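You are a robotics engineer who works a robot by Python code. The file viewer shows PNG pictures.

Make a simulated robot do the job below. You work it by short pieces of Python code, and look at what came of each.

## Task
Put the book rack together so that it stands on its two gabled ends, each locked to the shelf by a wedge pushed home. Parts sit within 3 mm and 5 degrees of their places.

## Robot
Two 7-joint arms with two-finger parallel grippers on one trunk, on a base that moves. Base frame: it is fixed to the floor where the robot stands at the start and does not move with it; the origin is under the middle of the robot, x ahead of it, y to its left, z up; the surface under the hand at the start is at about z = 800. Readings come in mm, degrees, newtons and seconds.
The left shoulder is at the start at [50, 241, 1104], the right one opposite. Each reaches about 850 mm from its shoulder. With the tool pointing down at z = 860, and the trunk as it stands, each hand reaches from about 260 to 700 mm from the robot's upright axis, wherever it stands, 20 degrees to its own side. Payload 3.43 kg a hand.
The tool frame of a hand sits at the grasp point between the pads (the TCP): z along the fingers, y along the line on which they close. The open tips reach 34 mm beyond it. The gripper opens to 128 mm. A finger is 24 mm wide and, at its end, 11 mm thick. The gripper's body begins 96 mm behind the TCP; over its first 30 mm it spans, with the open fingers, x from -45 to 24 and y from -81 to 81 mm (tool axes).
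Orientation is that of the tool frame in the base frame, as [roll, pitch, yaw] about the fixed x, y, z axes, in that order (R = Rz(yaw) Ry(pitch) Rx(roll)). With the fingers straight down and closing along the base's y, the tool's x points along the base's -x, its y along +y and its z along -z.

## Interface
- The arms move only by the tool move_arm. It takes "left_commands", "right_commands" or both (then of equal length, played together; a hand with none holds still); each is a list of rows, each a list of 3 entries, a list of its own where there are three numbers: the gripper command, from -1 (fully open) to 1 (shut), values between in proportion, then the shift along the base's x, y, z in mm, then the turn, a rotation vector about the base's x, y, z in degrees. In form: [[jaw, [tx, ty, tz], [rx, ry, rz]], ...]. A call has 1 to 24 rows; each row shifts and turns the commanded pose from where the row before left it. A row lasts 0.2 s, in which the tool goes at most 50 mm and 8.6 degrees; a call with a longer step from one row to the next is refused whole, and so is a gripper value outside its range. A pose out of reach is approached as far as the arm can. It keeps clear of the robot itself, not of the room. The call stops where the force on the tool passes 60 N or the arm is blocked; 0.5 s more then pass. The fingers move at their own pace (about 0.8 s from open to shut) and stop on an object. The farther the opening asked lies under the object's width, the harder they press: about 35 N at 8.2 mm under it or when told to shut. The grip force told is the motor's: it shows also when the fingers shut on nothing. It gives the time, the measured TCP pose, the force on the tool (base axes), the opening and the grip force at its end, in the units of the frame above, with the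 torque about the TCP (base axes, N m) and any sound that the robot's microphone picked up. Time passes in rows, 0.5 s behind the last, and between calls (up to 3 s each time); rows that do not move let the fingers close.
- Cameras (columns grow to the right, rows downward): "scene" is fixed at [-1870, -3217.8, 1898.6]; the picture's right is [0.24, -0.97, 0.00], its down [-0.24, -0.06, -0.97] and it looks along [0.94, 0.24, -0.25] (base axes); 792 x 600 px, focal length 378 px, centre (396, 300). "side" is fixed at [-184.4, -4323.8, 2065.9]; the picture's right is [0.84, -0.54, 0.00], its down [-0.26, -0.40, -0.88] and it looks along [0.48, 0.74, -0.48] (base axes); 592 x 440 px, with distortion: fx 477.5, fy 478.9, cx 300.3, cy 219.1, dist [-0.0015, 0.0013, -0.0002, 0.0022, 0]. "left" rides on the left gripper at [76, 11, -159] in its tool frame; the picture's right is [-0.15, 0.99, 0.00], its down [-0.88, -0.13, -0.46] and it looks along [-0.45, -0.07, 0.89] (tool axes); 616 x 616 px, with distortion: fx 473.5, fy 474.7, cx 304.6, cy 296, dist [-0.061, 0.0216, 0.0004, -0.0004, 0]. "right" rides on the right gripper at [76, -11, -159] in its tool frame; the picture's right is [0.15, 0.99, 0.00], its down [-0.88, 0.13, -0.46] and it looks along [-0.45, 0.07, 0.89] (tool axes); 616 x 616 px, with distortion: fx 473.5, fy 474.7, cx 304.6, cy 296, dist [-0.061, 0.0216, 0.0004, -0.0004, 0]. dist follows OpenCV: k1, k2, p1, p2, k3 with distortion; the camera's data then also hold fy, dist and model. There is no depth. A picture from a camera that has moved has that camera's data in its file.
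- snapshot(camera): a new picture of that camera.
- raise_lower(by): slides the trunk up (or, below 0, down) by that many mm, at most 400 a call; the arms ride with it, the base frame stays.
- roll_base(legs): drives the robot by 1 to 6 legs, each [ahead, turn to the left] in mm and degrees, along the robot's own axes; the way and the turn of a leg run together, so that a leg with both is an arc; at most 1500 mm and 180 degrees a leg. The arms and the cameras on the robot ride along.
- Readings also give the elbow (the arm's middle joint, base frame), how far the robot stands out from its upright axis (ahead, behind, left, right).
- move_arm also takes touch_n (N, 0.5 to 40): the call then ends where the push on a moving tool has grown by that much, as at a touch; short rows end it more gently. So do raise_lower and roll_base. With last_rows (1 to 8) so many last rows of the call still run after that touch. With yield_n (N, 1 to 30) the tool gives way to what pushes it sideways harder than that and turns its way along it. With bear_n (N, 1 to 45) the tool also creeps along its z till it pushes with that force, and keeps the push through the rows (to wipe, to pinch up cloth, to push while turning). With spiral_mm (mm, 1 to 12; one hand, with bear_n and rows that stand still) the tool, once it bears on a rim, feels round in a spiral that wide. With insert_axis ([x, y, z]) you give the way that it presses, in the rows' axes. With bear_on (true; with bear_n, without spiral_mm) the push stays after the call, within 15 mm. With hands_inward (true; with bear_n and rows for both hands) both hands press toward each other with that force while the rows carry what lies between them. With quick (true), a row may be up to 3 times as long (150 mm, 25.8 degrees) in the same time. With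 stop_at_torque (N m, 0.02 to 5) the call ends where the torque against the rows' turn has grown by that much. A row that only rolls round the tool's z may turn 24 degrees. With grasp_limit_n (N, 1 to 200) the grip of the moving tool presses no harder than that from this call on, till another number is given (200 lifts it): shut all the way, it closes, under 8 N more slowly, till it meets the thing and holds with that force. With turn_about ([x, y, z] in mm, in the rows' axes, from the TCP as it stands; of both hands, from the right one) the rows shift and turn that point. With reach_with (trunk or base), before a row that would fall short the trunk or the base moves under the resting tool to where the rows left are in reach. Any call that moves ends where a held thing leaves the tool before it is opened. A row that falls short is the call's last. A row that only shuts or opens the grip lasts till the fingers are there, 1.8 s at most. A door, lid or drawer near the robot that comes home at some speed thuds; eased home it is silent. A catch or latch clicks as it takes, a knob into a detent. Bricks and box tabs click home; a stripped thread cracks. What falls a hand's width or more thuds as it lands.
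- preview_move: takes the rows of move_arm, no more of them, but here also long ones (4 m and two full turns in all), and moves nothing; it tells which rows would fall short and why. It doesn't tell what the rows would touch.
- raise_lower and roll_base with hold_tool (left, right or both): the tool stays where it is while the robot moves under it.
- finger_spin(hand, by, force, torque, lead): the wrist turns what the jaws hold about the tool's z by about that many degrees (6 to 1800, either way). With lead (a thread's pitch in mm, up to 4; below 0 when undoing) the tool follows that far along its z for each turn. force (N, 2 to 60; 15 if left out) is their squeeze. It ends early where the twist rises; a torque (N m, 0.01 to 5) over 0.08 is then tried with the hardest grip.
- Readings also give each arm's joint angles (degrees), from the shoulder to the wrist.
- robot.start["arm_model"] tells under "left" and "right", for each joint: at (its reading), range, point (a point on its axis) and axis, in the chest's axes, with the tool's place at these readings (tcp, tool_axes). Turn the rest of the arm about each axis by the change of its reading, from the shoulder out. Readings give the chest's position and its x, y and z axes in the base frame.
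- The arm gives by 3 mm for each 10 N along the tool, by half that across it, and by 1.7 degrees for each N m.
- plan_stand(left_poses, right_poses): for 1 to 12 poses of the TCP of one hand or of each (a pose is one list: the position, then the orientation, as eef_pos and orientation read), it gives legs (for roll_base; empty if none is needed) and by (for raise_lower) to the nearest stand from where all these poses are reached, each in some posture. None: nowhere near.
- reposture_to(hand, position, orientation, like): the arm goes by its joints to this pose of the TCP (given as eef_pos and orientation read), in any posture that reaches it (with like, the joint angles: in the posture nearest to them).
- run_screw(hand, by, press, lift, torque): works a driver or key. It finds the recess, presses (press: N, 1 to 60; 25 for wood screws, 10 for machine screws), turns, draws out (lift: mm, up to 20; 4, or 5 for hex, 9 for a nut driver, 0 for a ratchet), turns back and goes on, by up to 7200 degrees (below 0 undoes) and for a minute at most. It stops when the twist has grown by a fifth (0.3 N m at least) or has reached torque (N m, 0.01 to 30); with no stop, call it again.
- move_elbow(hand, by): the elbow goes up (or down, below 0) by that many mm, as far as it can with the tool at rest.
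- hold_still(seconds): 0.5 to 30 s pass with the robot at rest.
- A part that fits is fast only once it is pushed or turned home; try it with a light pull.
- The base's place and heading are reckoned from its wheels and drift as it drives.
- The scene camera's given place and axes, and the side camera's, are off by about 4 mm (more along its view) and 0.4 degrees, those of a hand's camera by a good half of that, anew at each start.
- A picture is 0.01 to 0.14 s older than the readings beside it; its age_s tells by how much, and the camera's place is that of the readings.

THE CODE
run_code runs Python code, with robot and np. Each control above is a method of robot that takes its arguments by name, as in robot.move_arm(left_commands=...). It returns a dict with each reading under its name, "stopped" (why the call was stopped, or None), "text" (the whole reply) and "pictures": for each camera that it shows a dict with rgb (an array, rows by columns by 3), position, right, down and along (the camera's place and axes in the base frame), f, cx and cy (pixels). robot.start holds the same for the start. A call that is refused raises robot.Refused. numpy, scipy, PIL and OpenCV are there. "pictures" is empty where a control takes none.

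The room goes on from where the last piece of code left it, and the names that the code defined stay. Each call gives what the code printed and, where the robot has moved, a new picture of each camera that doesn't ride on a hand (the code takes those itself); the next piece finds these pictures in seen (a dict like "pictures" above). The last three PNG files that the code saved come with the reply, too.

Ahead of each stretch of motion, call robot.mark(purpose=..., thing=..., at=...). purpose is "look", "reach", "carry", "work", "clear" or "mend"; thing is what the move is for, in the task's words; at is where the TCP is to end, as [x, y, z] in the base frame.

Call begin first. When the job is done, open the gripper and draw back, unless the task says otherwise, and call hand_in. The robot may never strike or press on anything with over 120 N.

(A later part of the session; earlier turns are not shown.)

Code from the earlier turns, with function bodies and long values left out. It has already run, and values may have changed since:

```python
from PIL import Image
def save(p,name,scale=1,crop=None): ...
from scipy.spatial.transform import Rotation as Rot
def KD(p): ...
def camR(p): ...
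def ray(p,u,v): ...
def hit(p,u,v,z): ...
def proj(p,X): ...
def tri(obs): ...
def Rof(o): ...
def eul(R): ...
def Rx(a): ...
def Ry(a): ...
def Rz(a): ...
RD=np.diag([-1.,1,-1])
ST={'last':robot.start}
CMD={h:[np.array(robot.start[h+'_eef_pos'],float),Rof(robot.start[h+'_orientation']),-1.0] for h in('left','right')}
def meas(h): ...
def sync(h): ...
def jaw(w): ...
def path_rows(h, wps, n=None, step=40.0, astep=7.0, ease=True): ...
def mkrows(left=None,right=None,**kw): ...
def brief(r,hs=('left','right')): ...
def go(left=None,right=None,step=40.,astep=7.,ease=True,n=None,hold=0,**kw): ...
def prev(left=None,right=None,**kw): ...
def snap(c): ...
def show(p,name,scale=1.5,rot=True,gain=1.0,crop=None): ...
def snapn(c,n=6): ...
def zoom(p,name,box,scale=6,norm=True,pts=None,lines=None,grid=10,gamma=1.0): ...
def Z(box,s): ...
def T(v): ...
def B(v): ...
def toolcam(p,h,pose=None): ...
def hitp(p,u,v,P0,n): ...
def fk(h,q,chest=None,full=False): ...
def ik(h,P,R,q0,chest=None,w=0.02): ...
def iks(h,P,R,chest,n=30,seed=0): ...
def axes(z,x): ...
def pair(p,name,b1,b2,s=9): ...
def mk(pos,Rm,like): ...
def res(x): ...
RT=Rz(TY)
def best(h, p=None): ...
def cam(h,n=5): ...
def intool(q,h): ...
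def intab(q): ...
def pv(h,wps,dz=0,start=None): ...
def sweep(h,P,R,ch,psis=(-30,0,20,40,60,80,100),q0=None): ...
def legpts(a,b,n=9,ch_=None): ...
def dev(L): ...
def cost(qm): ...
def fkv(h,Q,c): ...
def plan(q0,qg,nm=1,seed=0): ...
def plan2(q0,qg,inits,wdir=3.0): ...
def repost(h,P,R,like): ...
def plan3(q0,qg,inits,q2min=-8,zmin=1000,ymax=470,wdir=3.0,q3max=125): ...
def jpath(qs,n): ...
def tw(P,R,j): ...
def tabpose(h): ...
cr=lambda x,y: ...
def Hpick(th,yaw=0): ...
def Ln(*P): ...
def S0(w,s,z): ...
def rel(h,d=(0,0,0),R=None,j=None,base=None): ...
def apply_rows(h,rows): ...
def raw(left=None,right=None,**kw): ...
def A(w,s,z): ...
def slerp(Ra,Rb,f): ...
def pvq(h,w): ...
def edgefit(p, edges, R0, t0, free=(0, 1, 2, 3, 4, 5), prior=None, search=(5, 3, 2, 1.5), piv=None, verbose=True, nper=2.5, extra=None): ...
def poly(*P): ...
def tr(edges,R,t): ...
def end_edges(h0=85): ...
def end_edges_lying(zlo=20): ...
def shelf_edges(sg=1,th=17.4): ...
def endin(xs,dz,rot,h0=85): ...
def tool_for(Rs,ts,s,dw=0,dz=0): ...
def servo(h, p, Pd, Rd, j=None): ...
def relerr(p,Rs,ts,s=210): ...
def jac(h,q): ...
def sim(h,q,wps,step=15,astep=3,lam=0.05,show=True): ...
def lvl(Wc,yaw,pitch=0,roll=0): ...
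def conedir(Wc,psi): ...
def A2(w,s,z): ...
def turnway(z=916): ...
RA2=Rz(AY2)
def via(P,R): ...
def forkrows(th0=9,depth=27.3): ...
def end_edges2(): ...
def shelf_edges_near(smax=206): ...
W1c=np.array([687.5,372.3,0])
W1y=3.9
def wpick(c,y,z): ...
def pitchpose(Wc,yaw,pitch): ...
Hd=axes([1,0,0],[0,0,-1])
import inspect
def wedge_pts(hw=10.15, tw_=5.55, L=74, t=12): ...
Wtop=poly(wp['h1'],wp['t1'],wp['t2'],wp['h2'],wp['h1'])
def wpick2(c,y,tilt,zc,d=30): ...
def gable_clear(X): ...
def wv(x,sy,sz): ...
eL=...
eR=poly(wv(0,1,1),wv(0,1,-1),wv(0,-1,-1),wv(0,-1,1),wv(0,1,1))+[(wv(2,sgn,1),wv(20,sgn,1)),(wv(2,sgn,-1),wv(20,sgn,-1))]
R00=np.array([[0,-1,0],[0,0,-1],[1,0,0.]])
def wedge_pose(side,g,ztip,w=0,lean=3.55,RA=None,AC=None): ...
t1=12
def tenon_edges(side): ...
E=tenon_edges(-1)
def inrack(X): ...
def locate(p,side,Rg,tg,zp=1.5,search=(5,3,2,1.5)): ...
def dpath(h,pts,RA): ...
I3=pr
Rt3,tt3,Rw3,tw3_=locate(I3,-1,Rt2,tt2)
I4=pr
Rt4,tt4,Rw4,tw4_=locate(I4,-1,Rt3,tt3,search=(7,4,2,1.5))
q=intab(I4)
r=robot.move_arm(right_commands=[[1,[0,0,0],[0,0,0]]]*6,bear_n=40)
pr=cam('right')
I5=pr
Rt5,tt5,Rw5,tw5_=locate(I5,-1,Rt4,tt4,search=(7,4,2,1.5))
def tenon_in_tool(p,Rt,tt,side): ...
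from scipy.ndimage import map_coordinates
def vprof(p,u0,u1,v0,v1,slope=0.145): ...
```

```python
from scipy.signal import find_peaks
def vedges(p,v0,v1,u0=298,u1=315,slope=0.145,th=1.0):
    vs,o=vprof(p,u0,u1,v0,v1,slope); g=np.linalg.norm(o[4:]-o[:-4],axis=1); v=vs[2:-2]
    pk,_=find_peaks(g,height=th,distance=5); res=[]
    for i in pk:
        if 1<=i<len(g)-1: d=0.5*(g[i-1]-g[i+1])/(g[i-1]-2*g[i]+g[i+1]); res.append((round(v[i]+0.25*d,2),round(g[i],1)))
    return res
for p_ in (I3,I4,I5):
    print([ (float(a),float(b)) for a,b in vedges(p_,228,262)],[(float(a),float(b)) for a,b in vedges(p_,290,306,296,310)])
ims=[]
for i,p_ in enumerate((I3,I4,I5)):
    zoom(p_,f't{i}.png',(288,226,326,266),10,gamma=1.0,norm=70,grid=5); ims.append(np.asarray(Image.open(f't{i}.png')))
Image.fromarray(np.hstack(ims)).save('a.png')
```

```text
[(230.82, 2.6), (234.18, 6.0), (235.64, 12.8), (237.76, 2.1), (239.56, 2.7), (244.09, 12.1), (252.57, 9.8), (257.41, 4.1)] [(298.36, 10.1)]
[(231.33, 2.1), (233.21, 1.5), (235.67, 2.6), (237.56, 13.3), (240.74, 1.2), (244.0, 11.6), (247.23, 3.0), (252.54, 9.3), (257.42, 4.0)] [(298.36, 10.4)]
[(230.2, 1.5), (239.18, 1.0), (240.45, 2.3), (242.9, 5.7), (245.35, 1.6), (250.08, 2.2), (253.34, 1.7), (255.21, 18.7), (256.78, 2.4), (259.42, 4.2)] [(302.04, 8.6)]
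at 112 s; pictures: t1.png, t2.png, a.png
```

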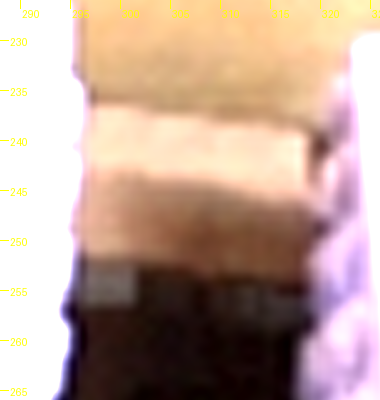

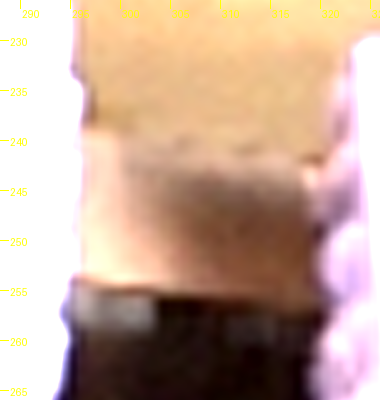

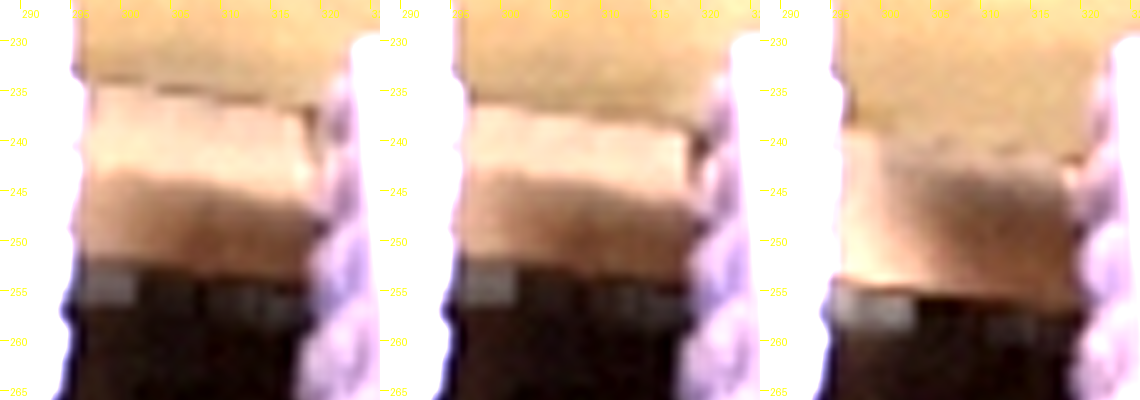

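```python
def head_z(p,vo,vi,W=20.3):
    q=intool(p,'right'); best_=None
    for z in np.arange(5,35,0.05):
        a=hit(q,306,vo,z); b=hit(q,306,vi,z); e=abs((a[0]-b[0])-W)
        if best_ is None or e<best_[0]: best_=(e,z,a,b)
    return best_[1:]
q=intool(I4,'right'); W0=hit(q,306,252.54,23.5)[0]-hit(q,306,298.36,23.5)[0]; print('head width at z 23.5',W0)
for p_,vo,vi,vb,R_,t_ in((I3,252.57,298.36,235.3,Rt3,tt3),(I4,252.54,298.36,237.56,Rt4,tt4),(I5,255.21,302.04,240.45,Rt5,tt5)):
    z,a,b=head_z(p_,vo,vi,W0); tn=tenon_in_tool(p_,R_,t_,-1)
    q=intool(p_,'right'); hb=hit(q,306,vb,tn[2])
    # head on the wedge's outer face through the hole's edge
    n=np.array([np.cos(np.radians(3.9)),0,np.sin(np.radians(3.9))]); hh=hitp(q,306,vo,hb,n)
    print('head z',round(z,1),a,'tenon',tn,'height by size',round(tn[2]-z,1),'edge',hb,'height by face',round(tn[2]-hh[2],1))
```

```text
head width at z 23.5 20.92848357807931
head z 23.6 [ 4.5  0.  23.6] tenon [ 2.9  0.1 50.1] height by size 26.5 edge [ 2.5  0.4 50.1] height by face 25.9
head z 23.5 [ 4.5  0.  23.5] tenon [ 2.9  0.4 47.4] height by size 23.9 edge [ 2.3  0.4 47.4] height by face 22.3
head z 18.4 [ 5.4 -0.1 18.4] tenon [ 4.   0.7 40.2] height by size 21.8 edge [ 3.6  0.2 40.2] height by face 20.9
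at 112 s; pictures: none, as the robot has not moved
```

```python
s=robot.snapshot(camera='right'); print({k:v for k,v in s.items() if k not in('pictures',)})
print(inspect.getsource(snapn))
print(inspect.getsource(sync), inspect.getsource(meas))
```

```text
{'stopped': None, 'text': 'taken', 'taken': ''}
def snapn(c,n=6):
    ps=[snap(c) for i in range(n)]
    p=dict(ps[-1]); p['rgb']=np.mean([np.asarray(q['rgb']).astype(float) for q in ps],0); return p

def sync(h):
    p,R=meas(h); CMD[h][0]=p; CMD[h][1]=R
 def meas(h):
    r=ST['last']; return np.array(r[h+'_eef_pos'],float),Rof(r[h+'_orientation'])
at 112 s; pictures: none, as the robot has not moved
```

```python
r=robot.hold_still(seconds=0.5); ST['last']=r; brief(r,('right',)); print(r.get('right_mean force'),r['chest position'])
pr=cam('right'); I6=pr
Rt6,tt6,_,_=locate(I6,-1,Rt5,tt5,search=(5,3,2,1.5))
print(tenon_in_tool(I6,Rt6,tt6,-1))
print([ (float(a),float(b)) for a,b in vedges(I6,232,262)],[(float(a),float(b)) for a,b in vedges(I6,290,308,296,310)])
zoom(I6,'a.png',(230,145,390,315),6,gamma=0.7)
```

```text
t 112.8 stopped: None
  right [551.3, -433.6, 901.7] [179.9, 3.1, -111.4] F [-8.6, -6.8, 33.0] T [0.01, 0.26, 0.09] open 10.8 grip 35.2 q [98.8, 55.0, -116.0, 86.2, -80.7, 69.8, 130.5]
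  | stops so far: 1
[-7.92, -6.98, 33.11] [109.3, -7.9, 1205.4]
 fit [0.17 0.16 0.02 0.03] +- [0.08 0.18 0.5  0.31] edge res [-0.01  0.1   0.05]
 tip centre [   0.06 -173.63  807.47] s range -179.2 -168.06 axis [  0.15   2.14 -57.26] yaw -0.2157197854896138
[ 4.   0.8 39.9]
[(239.66, 1.3), (242.97, 4.9), (245.17, 1.7), (250.05, 2.2), (253.37, 2.0), (255.2, 19.6), (256.74, 1.9), (259.44, 3.8)] [(301.99, 8.6)]
at 113 s; pictures: scene, side, a.png
```

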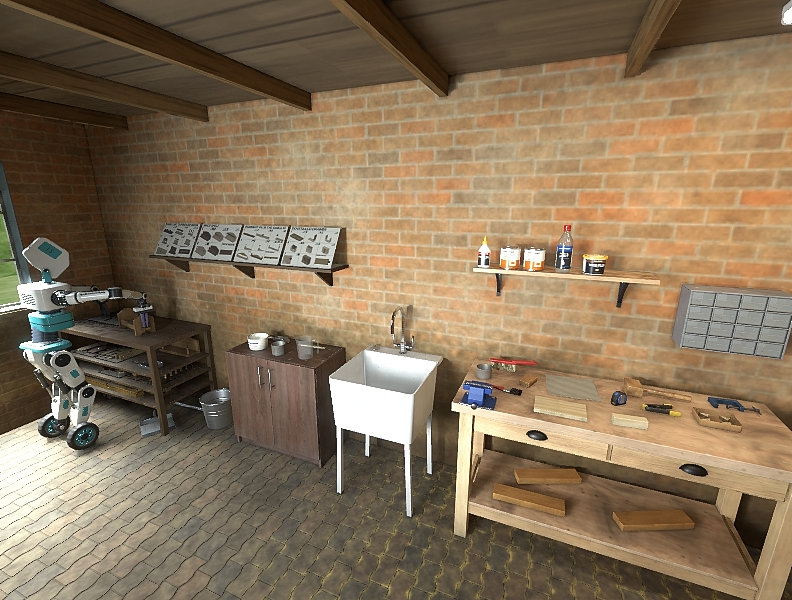

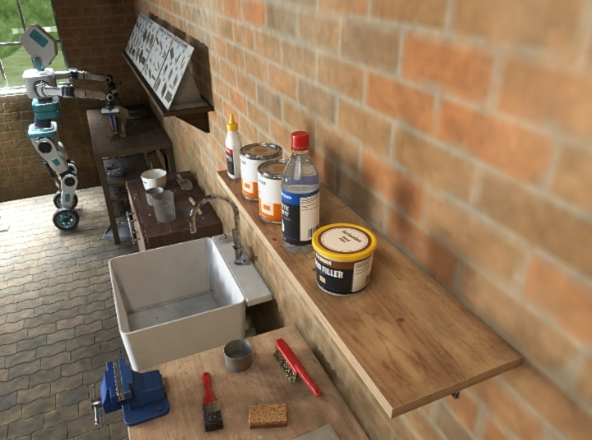

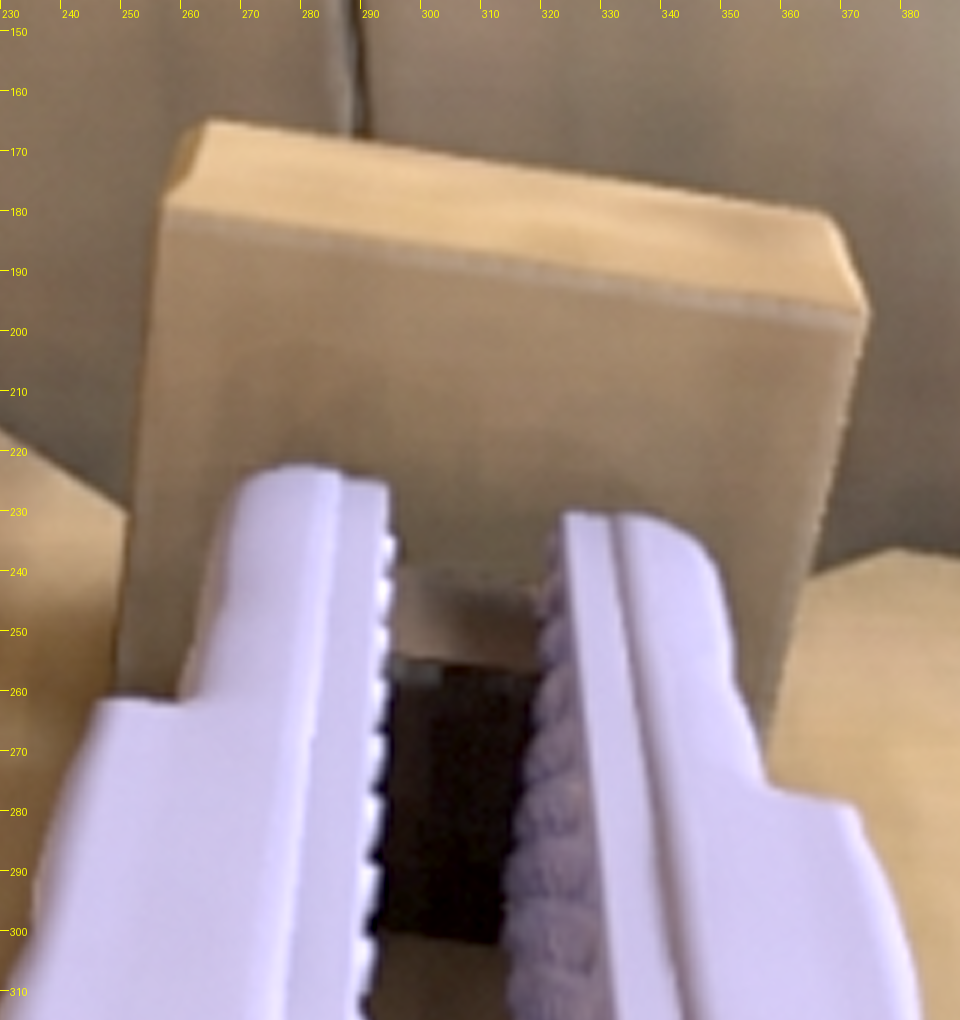

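```python
up=-Rof(r['right_orientation'])[:,2]
def upstep(mm,hold=3):
    r=robot.move_arm(right_commands=[[1,[float(x) for x in up*mm/2],[0,0,0]]]*2+[[1,[0,0,0],[0,0,0]]]*hold); ST['last']=r
    print(r['t'],r['stopped'],r['right_eef_pos'],r['right_force'],r.get('right_mean force'),r['chest position']); return r
r=upstep(10.5,2)
pr=cam('right'); I7=pr
Rt7,tt7,_,_=locate(I7,-1,Rt6,tt6,search=(5,3,2,1.5))
print(tenon_in_tool(I7,Rt7,tt7,-1))
print([ (float(a),float(b)) for a,b in vedges(I7,232,262)],[(float(a),float(b)) for a,b in vedges(I7,290,308,296,310)])
```

```text
113.7 None [551.1, -433.5, 902.0] [-3.7, -2.6, 11.5] [-3.64, -2.94, 12.25] [111.3, -9.3, 1206.5]
 fit [0.23 0.22 0.59 0.07] +- [0.08 0.18 0.51 0.31] edge res [-0.01  0.03  0.12]
 tip centre [  -0.69 -170.64  807.46] s range -176.21 -165.07 axis [ -1.01   4.22 -57.14] yaw -0.23467618160019477
[ 4.   0.8 39.7]
[(240.41, 2.2), (242.87, 4.3), (245.37, 1.6), (248.06, 1.3), (250.4, 2.0), (253.43, 2.4), (255.22, 19.9), (259.38, 3.9)] [(302.05, 9.1)]
at 114 s; pictures: scene, side
```

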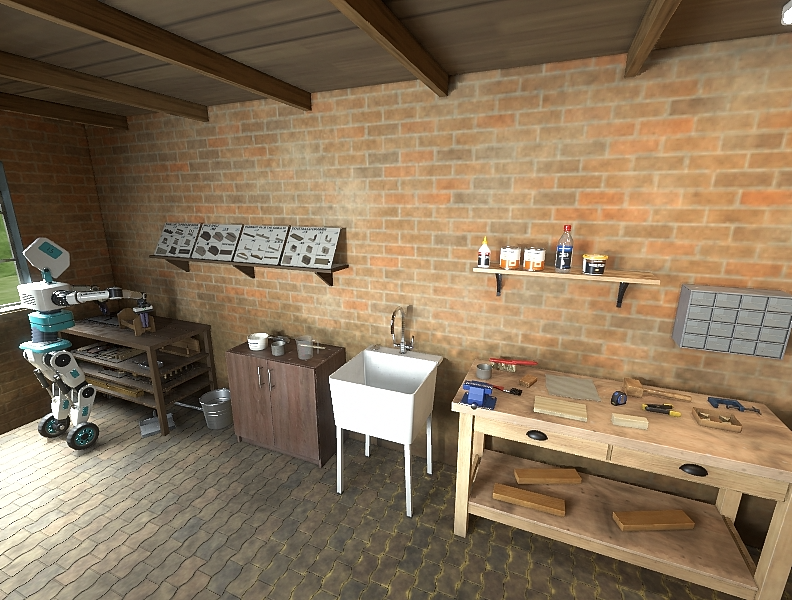

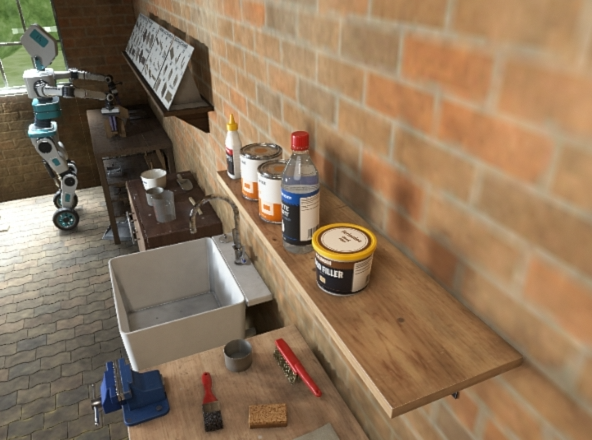

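```python
r=upstep(7.6,3)
pr=cam('right'); I8=pr
Rt8,tt8,_,_=locate(I8,-1,Rt7,tt7,search=(5,3,2,1.5))
print(tenon_in_tool(I8,Rt8,tt8,-1))
print([ (float(a),float(b)) for a,b in vedges(I8,232,262)],[(float(a),float(b)) for a,b in vedges(I8,290,308,296,310)])
zoom(I8,'a.png',(230,145,390,315),6,gamma=0.7)
```

```text
114.8 None [552.1, -433.3, 902.1] [2.2, 1.8, -3.7] [1.51, 0.63, -2.92] [112.0, -8.5, 1205.2]
 fit [-0.69  0.39 -0.56 -0.09] +- [0.08 0.18 0.51 0.31] edge res [-0.01  0.07  0.1 ]
 tip centre [  -0.17 -173.5   807.31] s range -179.07 -167.92 axis [ -0.04   2.25 -57.26] yaw -0.2826485640611969
[ 4.   0.7 39.7]
[(242.91, 4.9), (249.78, 2.3), (253.41, 2.0), (255.22, 20.2), (256.71, 2.0), (259.42, 4.0)] [(302.05, 9.3)]
at 115 s; pictures: scene, side, a.png
```

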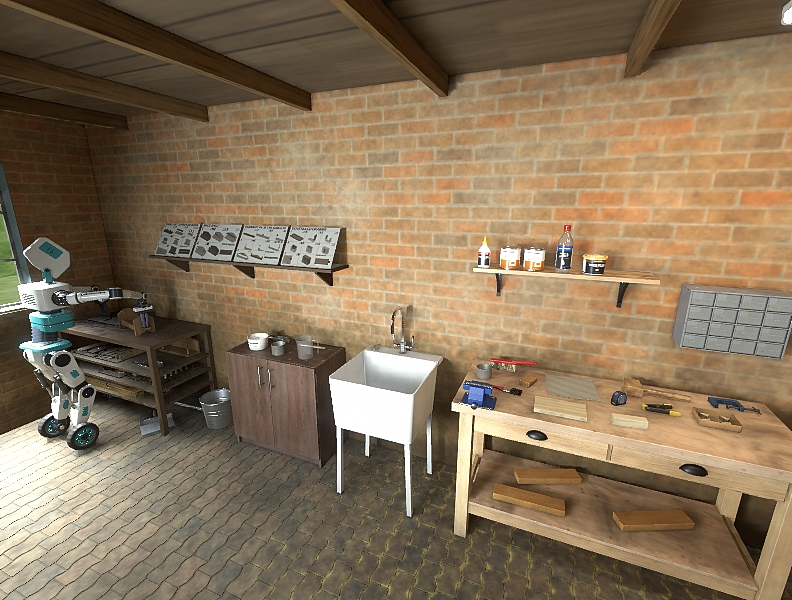

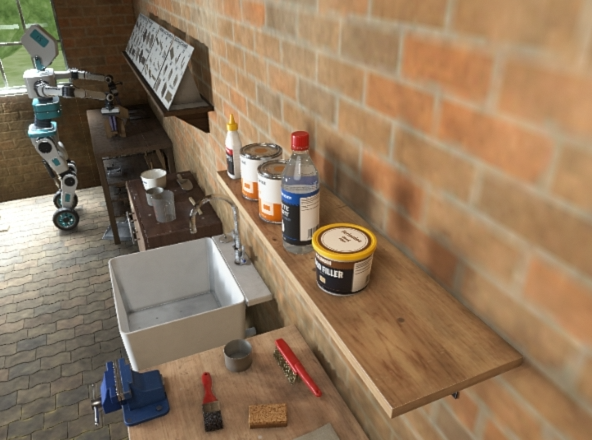

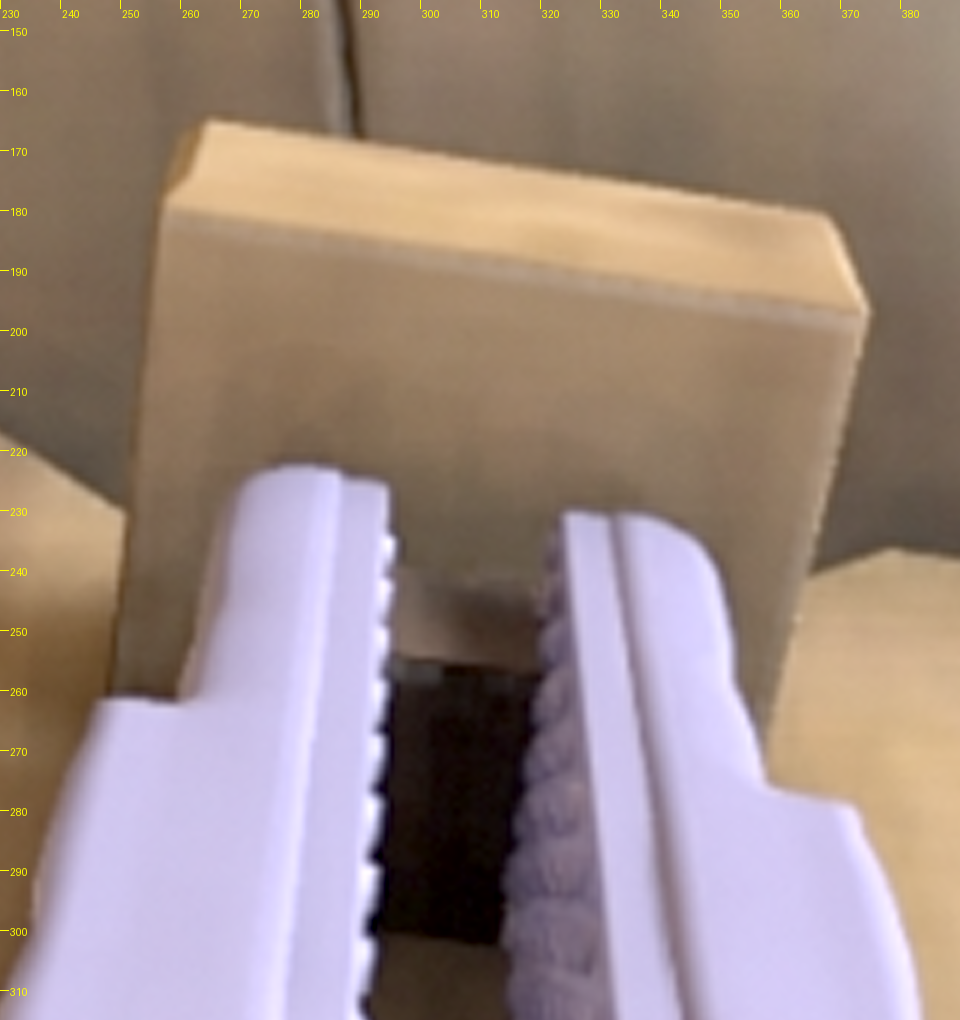

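```python
pl=cam('left'); q=intab(pl); PW1a=pl
Rw,tw2=edgefit(q,Wtop,Rz(W1y),np.array([W1c[0],W1c[1],818.]),free=(0,1,5),search=(7,4,2,1.5),piv=[30,0,0])
y1=np.degrees(np.arctan2(Rw[1,0],Rw[0,0])); print(tw2,y1)
zoom(q,'a.png',(230,140,400,350),4,lines=tr(Wtop,Rw,tw2),gamma=0.7)
CMD['right'][0],CMD['right'][1]=best('right')
print(tabpose('right'),tabpose('left'))
```

```text
fit [-2.69  0.28 -0.39] +- [0.08 0.09 0.28] edge res [-0.37 -0.12 -0.14 -0.05]
[684.8 372.6 818. ] 3.512152973553947
(array([ 612.3, -341.3,  901. ]), array([[-0.2, -1. ,  0. ],
       [-1. ,  0.2,  0.1],
       [-0.1,  0. , -1. ]])) (array([719.8, 377. , 890. ]), array([[ 1. ,  0.1,  0.2],
       [ 0.1, -1. ,  0. ],
       [ 0.2,  0. , -1. ]]))
at 115 s; pictures: a.png
```

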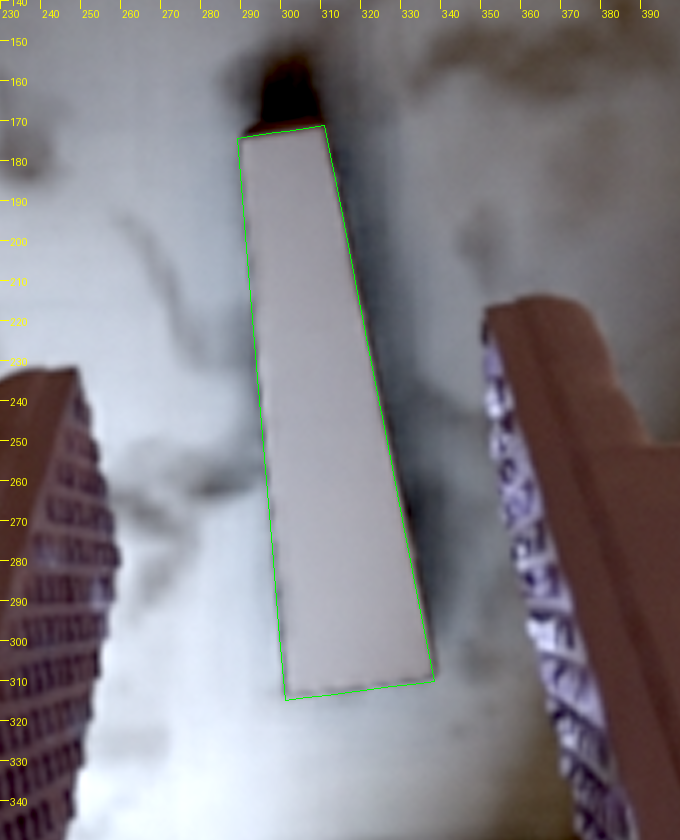

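```python
W1c=np.array([tw2[0],tw2[1],0]); W1y=y1
g1=wpick2(W1c,W1y,t1,808.2)
wL=servo('left',PW1a,g1[0],g1[1],jaw(42))
CMD['right'][2]=jaw(36)
Pup=CMD['right'][0]+B(RA2@np.array([0,-8,50.]))
robot.mark(purpose='clear',thing='first wedge, now home (left hand reaches the second wedge)',at=[float(x) for x in Pup])
lr=path_rows('left',[wL],n=5); rr=path_rows('right',[(Pup,CMD['right'][1],jaw(36))],n=5)
r=raw(left=[[jaw(42),[0,0,0],[0,0,0]]]+lr,right=[[jaw(36),[0,0,0],[0,0,0]]]+rr)
pr=cam('right',8); I9=pr; pl=cam('left'); q=intab(pl); PW1b=pl
Rw,tw3=edgefit(q,Wtop,Rz(W1y),np.array([W1c[0],W1c[1],818.]),free=(0,1,5),search=(6,4,2,1.5),piv=[30,0,0])
print(tw3,np.degrees(np.arctan2(Rw[1,0],Rw[0,0])), tabpose('left'))
zoom(q,'a.png',(180,130,420,380),3,lines=tr(Wtop,Rw,tw3),gamma=0.7)
zoom(I9,'b.png',(240,135,380,275),7,gamma=0.8)
```

```text
t 116.9 stopped: None
  left [769.9, 257.6, 843.7] [179.8, -12.1, -5.3] F [0.1, 0.3, 0.8] T [-0.02, 0.01, 0.0] open 42.0 grip 0.2 q [76.0, 44.5, -91.0, 64.0, 80.5, -64.8, -154.4]
  right [547.5, -440.2, 951.4] [179.7, 3.2, -111.3] F [0.2, -0.1, -0.2] T [-0.01, -0.01, 0.01] open 35.9 grip 0.1 q [104.1, 57.8, -113.5, 88.5, -79.4, 76.9, 130.1]
  | left joints allow a turn about the tool's z of: [10.0, -330.0]
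  | right joints allow a turn about the tool's z of: [40.0, -300.0]
  | stops so far: 1
 fit [ 0.42  0.01 -0.2 ] +- [0.07 0.07 0.23] edge res [-0.52 -0.2  -0.26 -0.22]
[685.2 372.7 818. ] 3.3104865199598463 (array([719.5, 374.7, 843.3]), array([[ 1. ,  0.1,  0.2],
       [ 0.1, -1. ,  0. ],
       [ 0.2,  0. , -1. ]]))
at 117 s; pictures: scene, side, a.png, b.png
```

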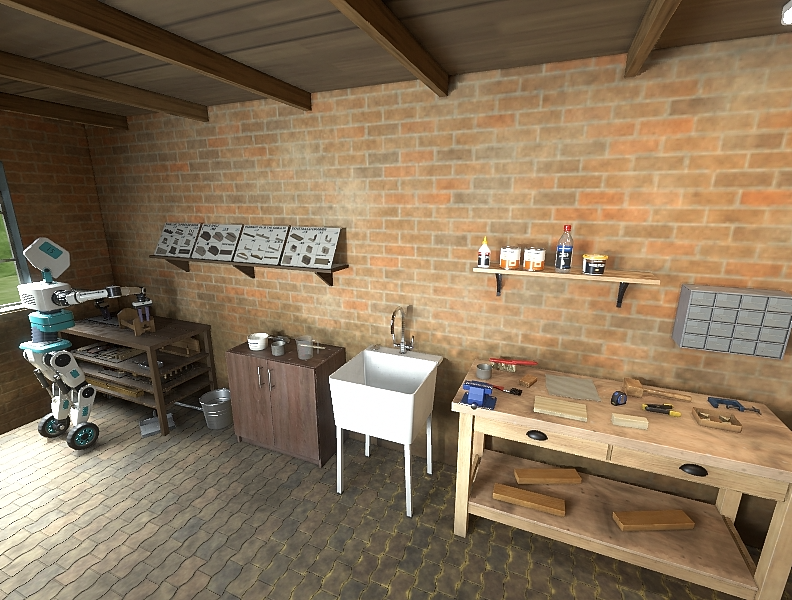

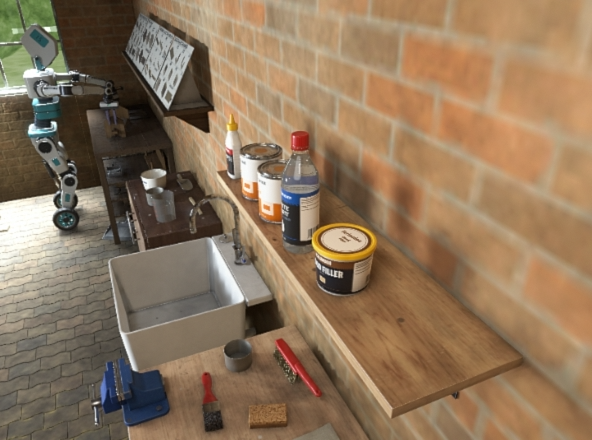

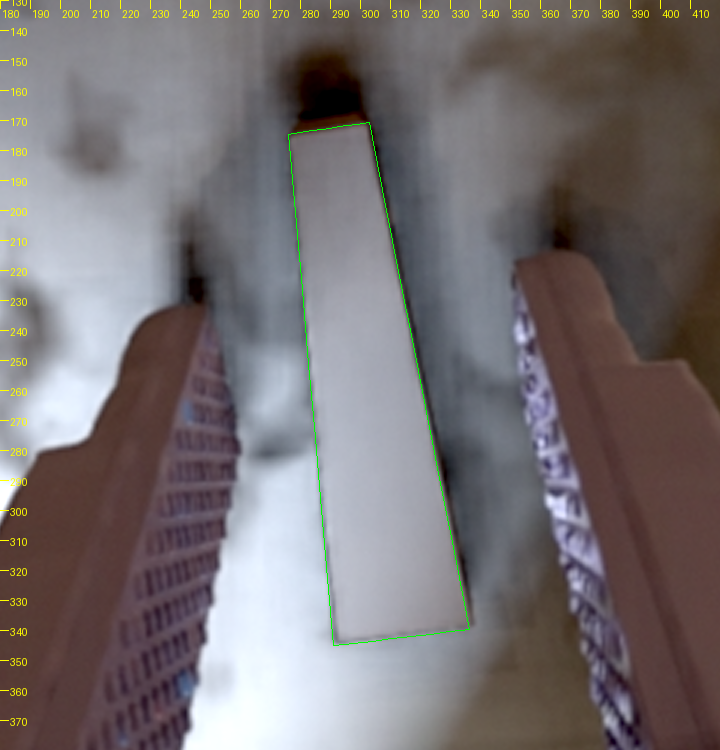

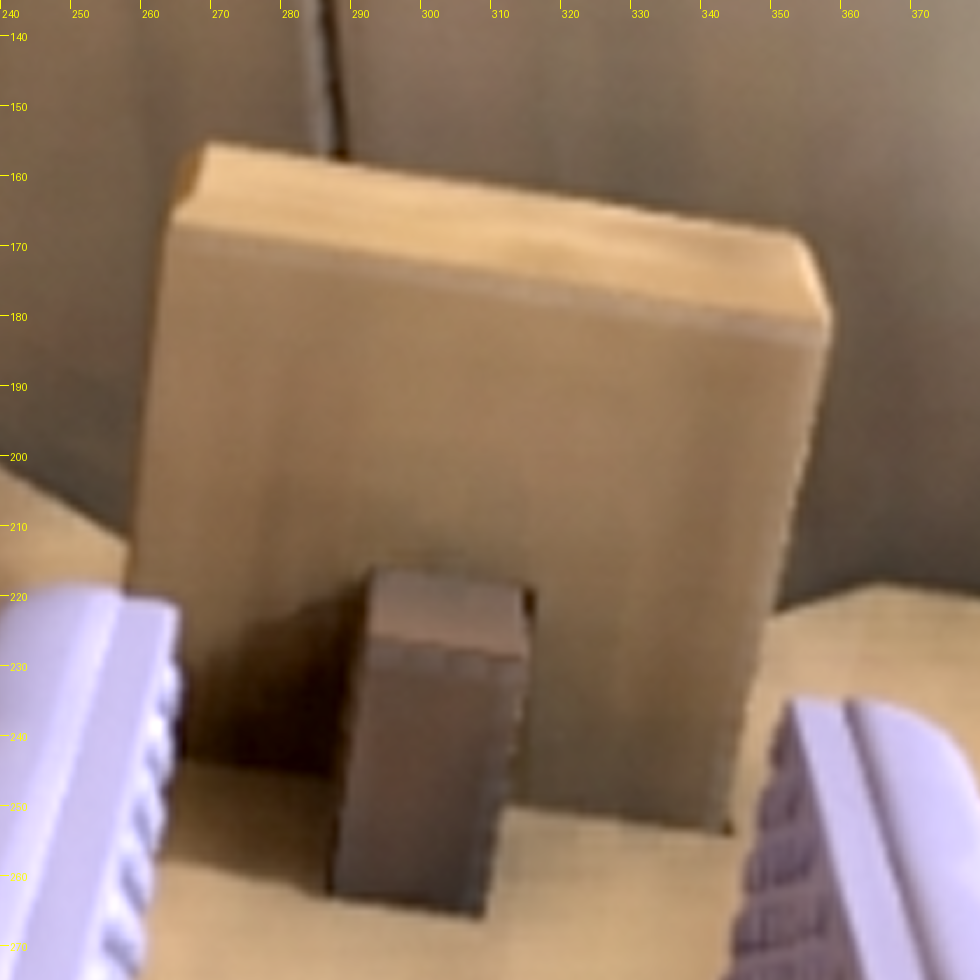

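```python
Rt9,tt9,_,_=locate(I9,-1,Rt8,tt8,search=(7,4,2,1.5))
q=intab(I9)
def onplane(q,Rt,tt,u,v,z=864): return Rt.T@(hitp(q,u,v,Rt@[0,0,z]+tt,Rt[:,2])-tt)
ed=lambda *a,**k:[(float(x),float(y)) for x,y in vedges(I9,*a,**k)]
print(ed(210,235,296,312),ed(255,272,290,306),ed(240,258,318,338))
robot.mark(purpose='reach',thing='second wedge on the tray',at=[float(x) for x in CMD['left'][0]])
r=raw(left=[[1,[0,0,0],[0,0,0]]])
pl=cam('left'); PW1c=pl
zoom(pl,'a.png',(180,130,420,380),3,gamma=0.7)
```

```text
fit [-0.72  0.11  0.38 -0.35] +- [0.1  0.23 0.72 0.36] edge res [-0.04  0.07  0.06]
 tip centre [   0.34 -179.52  857.19] s range -185.11 -173.94 axis [ -0.65   5.96 -56.99] yaw -0.5921140170328995
[(211.97, 2.6), (214.12, 2.9), (216.14, 2.0), (217.92, 7.1), (221.03, 1.7), (224.11, 2.5), (227.36, 15.7), (229.79, 1.4), (231.9, 3.8)] [(259.95, 1.1), (262.22, 1.5), (263.96, 4.0), (266.18, 45.1)] [(243.52, 1.3), (246.98, 2.3), (249.14, 31.6), (252.4, 1.7), (254.12, 2.2)]
t 118.2 stopped: None
  left [769.9, 257.5, 843.9] [179.8, -12.1, -5.3] F [-0.3, -0.4, -0.6] T [0.01, -0.01, 0.01] open 15.8 grip 34.8 q [76.0, 44.3, -91.0, 63.7, 80.5, -64.9, -154.5]
  | left joints allow a turn about the tool's z of: [10.0, -330.0]
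  | stops so far: 1
at 118 s; pictures: scene, side, a.png
```

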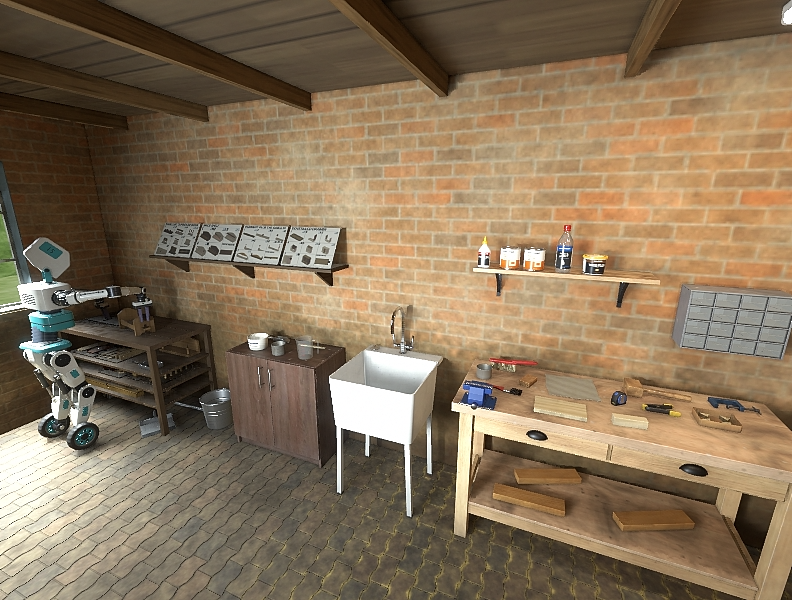

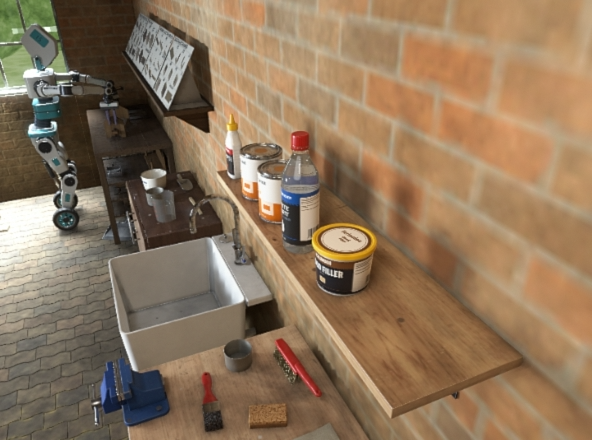

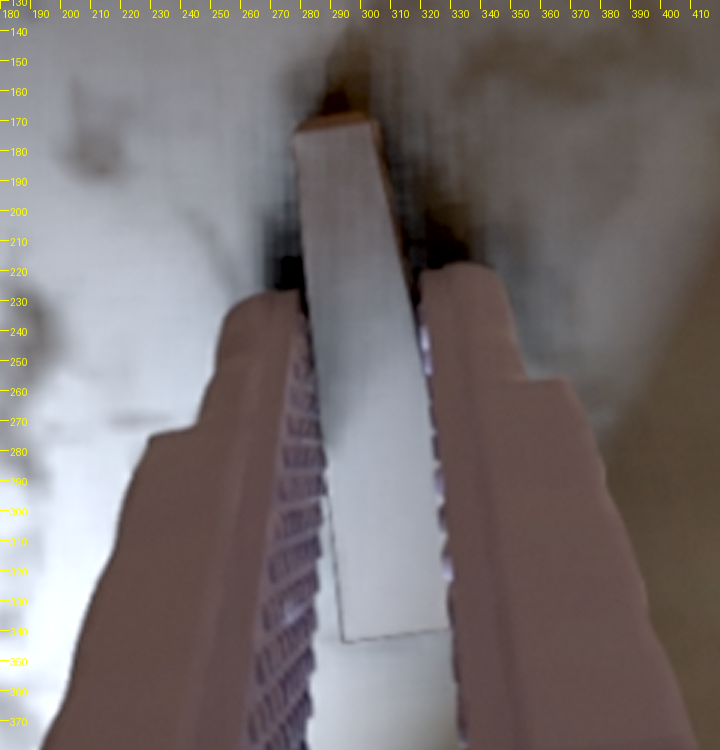

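```python
q=intab(I9)
ho=onplane(q,Rt9,tt9,306,217.92); ef=onplane(q,Rt9,tt9,328,249.14+0.145*22); print('hole edge',ho,'end face',ef)
hi=Rt9.T@(hitp(q,298,266.18-8*0.145,Rt9@ef+tt9,Rt9[:,1])-tt9); print('head inner edge on the face',hi)
n=np.array([0,np.cos(np.radians(7.1)),np.sin(np.radians(7.1))]); print('head outer edge',Rt9.T@(hitp(q,306,227.36,Rt9@ho+tt9,Rt9@n)-tt9))
tilt=t1; HY=-85
HR=Rz(HY)@Ry(tilt)@Hd; HP=np.array([592,-25,1012.])
P0,R0=tabpose('left')
wl=[(P0+[-4,-4,35],R0),(np.array([695,320,935.]),slerp(R0,HR,0.12)),(np.array([640,150,1012.]),slerp(R0,HR,0.6)),(HP,HR)]
hl=(RT.T@PW1b['R']).T@(np.array([tw3[0],tw3[1],812.])-T(PW1b['tcp'])); print('head in tool',hl)
head=HP+HR@hl; print('head',head)
RR=Rz(HY-90)@RD; Pr,Rr=tabpose('right')
wr=[(Pr+RA2@[0,-6,85],slerp(Rr,RR,0.05)),(np.array([602,-250,1085.]),slerp(Rr,RR,0.4)),(np.array([head[0],head[1],head[2]+58])+5.5*RR[:,0],RR)]
print(pvq('left',wl),pvq('right',wr))
ol=sim('left',ST['last']['left_joint angles'],wl); print(); orr=sim('right',ST['last']['right_joint angles'],wr)
WR=(R00.copy(),np.array([-5.4,-0.25,21.0]))
Ph=np.array([head[0],head[1],head[2]+21])+5.5*RR[:,0]
hovL=wedge_pose(1,7,882,w=1)
wr2=[(Ph,RR),(wedge_pose(1,5,968,w=-72)[0],slerp(RR,hovL[1],0.55)),(wedge_pose(1,20,935,w=-35)[0],slerp(RR,hovL[1],0.9)),hovL,wedge_pose(1,0,805)]
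print(); o=sim('right',orr[-1],wr2); print(pvq('right',wr+wr2))
park=(np.array([640,215,940.]),Rz(-77)@Ry(35)@Hd)
print(); o=sim('left',ol[-1],[(HP-55*HR[:,2],HR),park]); print(pvq('left',wl+[(HP-55*HR[:,2],HR),park]))
```

```text
hole edge [  -0.9 -185.6  864. ] end face [ -16.5 -167.4  864. ]
head inner edge on the face [   0.3 -167.4  885.6]
head outer edge [  -0.5 -188.   883.7]
head in tool [-40.1  -1.4  24.2]
head [ 593.4  -57.1 1046.2]
every row is in reach every row is in reach
    [  80.   47.  -90.   69.   81.  -69. -152.] elbow [ 386.  462. 1162.]
    [  84.   45.  -86.   70.   91.  -81. -143.] elbow [ 394.  456. 1180.]
    [  78.   42.  -75.   72.  124.  -80. -101.] elbow [ 401.  444. 1157.]
    [ 58.  40. -72.  97. 135. -33. -73.] elbow [ 378.  434. 1075.]

    [ 113.   58. -110.   87.  -76.   89.  124.] elbow [ 330. -486. 1266.]
    [ 115.   47. -104.   90.  -71.   93.  102.] elbow [ 370. -445. 1294.]
    [111.  19. -96.  81. -70.  95.  57.] elbow [ 443. -312. 1310.]

    [108.  19. -97.  84. -73.  91.  58.] elbow [ 447. -316. 1294.]
    [105.  -1. -95.  60. -75.  95.  16.] elbow [ 462. -205. 1279.]
    [100.  -9. -97.  43. -79.  95. -19.] elbow [ 461. -163. 1252.]
    [ 94. -12. -99.  31. -82.  91. -35.] elbow [ 461. -148. 1219.]
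    [  86.  -11. -102.   33.  -84.   84.  -34.] elbow [ 462. -154. 1180.]
every row is in reach

    [ 56.  48. -68.  99. 139. -39. -76.] elbow [ 351.  467. 1085.]
    [ 63.  59. -74.  85. 130. -54. -75.] elbow [ 319.  507. 1127.]
every row is in reach
at 118 s; pictures: scene, side
```

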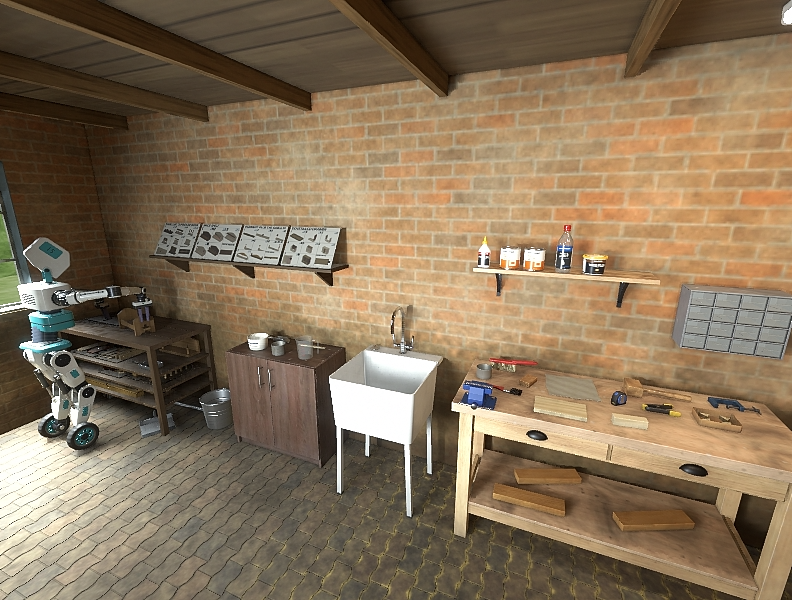

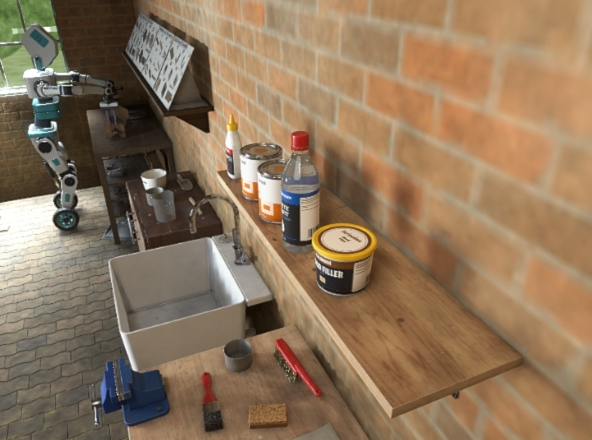

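```python
ct,st=np.cos(np.radians(tilt)),np.sin(np.radians(tilt))
tipl=hl+74*np.array([ct,0,st])
lrows=path_rows('left',[tw(P,R,1) for P,R in wl],step=35,astep=6.5)
P,R=CMD['left'][0].copy(),CMD['left'][1].copy(); mn=1e9
for row in lrows:
    P=P+row[1]; R=Rot.from_rotvec(np.radians(row[2])).as_matrix()@R
    mn=min(mn,min(gable_clear(T(P+R@np.array(x,float))) for x in [tipl,[76,11,-159],[24,81,-96],[24,-81,-96],[12,20,34],[12,-20,34]]))
print('min clearance',mn,len(lrows))
assert mn>15
robot.mark(purpose='carry',thing='second wedge, head up to the right hand',at=[float(x) for x in B(HP)])
r=go(left=[tw(P,R,1) for P,R in wl],right=[tw(P,R,jaw(36)) for P,R in wr],step=35,astep=6.5)
pl=cam('left'); pr=cam('right'); H3l,H3r=pl,pr
Rwl0=np.array([[ct,0,st],[0,-1,0],[st,0,-ct]]).T
ql_=intool(H3l,'left')
Rwl,twl=edgefit(ql_,eL,Rwl0,hl+[0,1,0],free=(0,1,5),search=(5,3,2,1.5),piv=[35,0,0])
print('left tool',twl,Rwl[:,0])
zoom(ql_,'a.png',(240,150,380,420),3.3,lines=tr(eL,Rwl,twl),gamma=0.5)
Rwr0=H3r['R'].T@H3l['R']@Rwl; twr0=H3r['R'].T@(H3l['tcp']+H3l['R']@twl-H3r['tcp'])
with np.printoptions(precision=3): print('pred in right tool',twr0,'\n',Rwr0)
qr_=intool(H3r,'right')
Rwr,twr=edgefit(qr_,eR,Rwr0,twr0,free=(0,1,2,3),search=(7,4,2,1.5),prior=[2,4,4,2,2,2])
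with np.printoptions(precision=3): print('fit in right tool',twr,'\n',Rwr)
zoom(qr_,'b.png',(250,180,360,290),8,lines=tr(eR,Rwr,twr),gamma=0.7)
```

```text
min clearance 31.5873593966636 21
t 122.9 stopped: None
  left [578.8, -114.5, 1012.3] [-179.6, 78.2, 86.5] F [-0.6, 0.9, 0.5] T [0.02, -0.01, 0.0] open 15.8 grip 35.1 q [58.0, 40.6, -73.6, 96.9, 137.5, -32.7, -75.6]
  right [582.0, -149.0, 1104.9] [179.9, 0.3, -4.2] F [-0.4, -1.0, 0.3] T [0.01, -0.03, -0.01] open 35.9 grip 0.0 q [110.8, 18.5, -95.7, 81.1, -70.5, 94.4, 57.5]
  | left joints allow a turn about the tool's z of: [110.0, -260.0]
  | right joints allow a turn about the tool's z of: [120.0, -230.0]
  | stops so far: 1
 fit [ 1.2  -0.29  0.1 ] +- [0.15 0.06 0.12] edge res [-1.39  1.13  0.38 -0.38  0.  ]
left tool [-39.   -0.   24.5] [ 1.  -0.   0.2]
pred in right tool [-5.058 -2.527 59.378] 
 [[ 0.001 -1.    -0.005]
 [ 0.001  0.005 -1.   ]
 [ 1.     0.001  0.001]]
 fit [-0.34 -0.49  0.8  -0.38] +- [1.08 0.41 0.08 0.51] edge res [-0.18  0.05 -0.2   0.14 -0.19  0.19]
fit in right tool [-4.576 -3.326 59.041] 
 [[ 0.001 -1.    -0.012]
 [ 0.001  0.012 -1.   ]
 [ 1.     0.001  0.001]]
at 123 s; pictures: scene, side, a.png, b.png
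```

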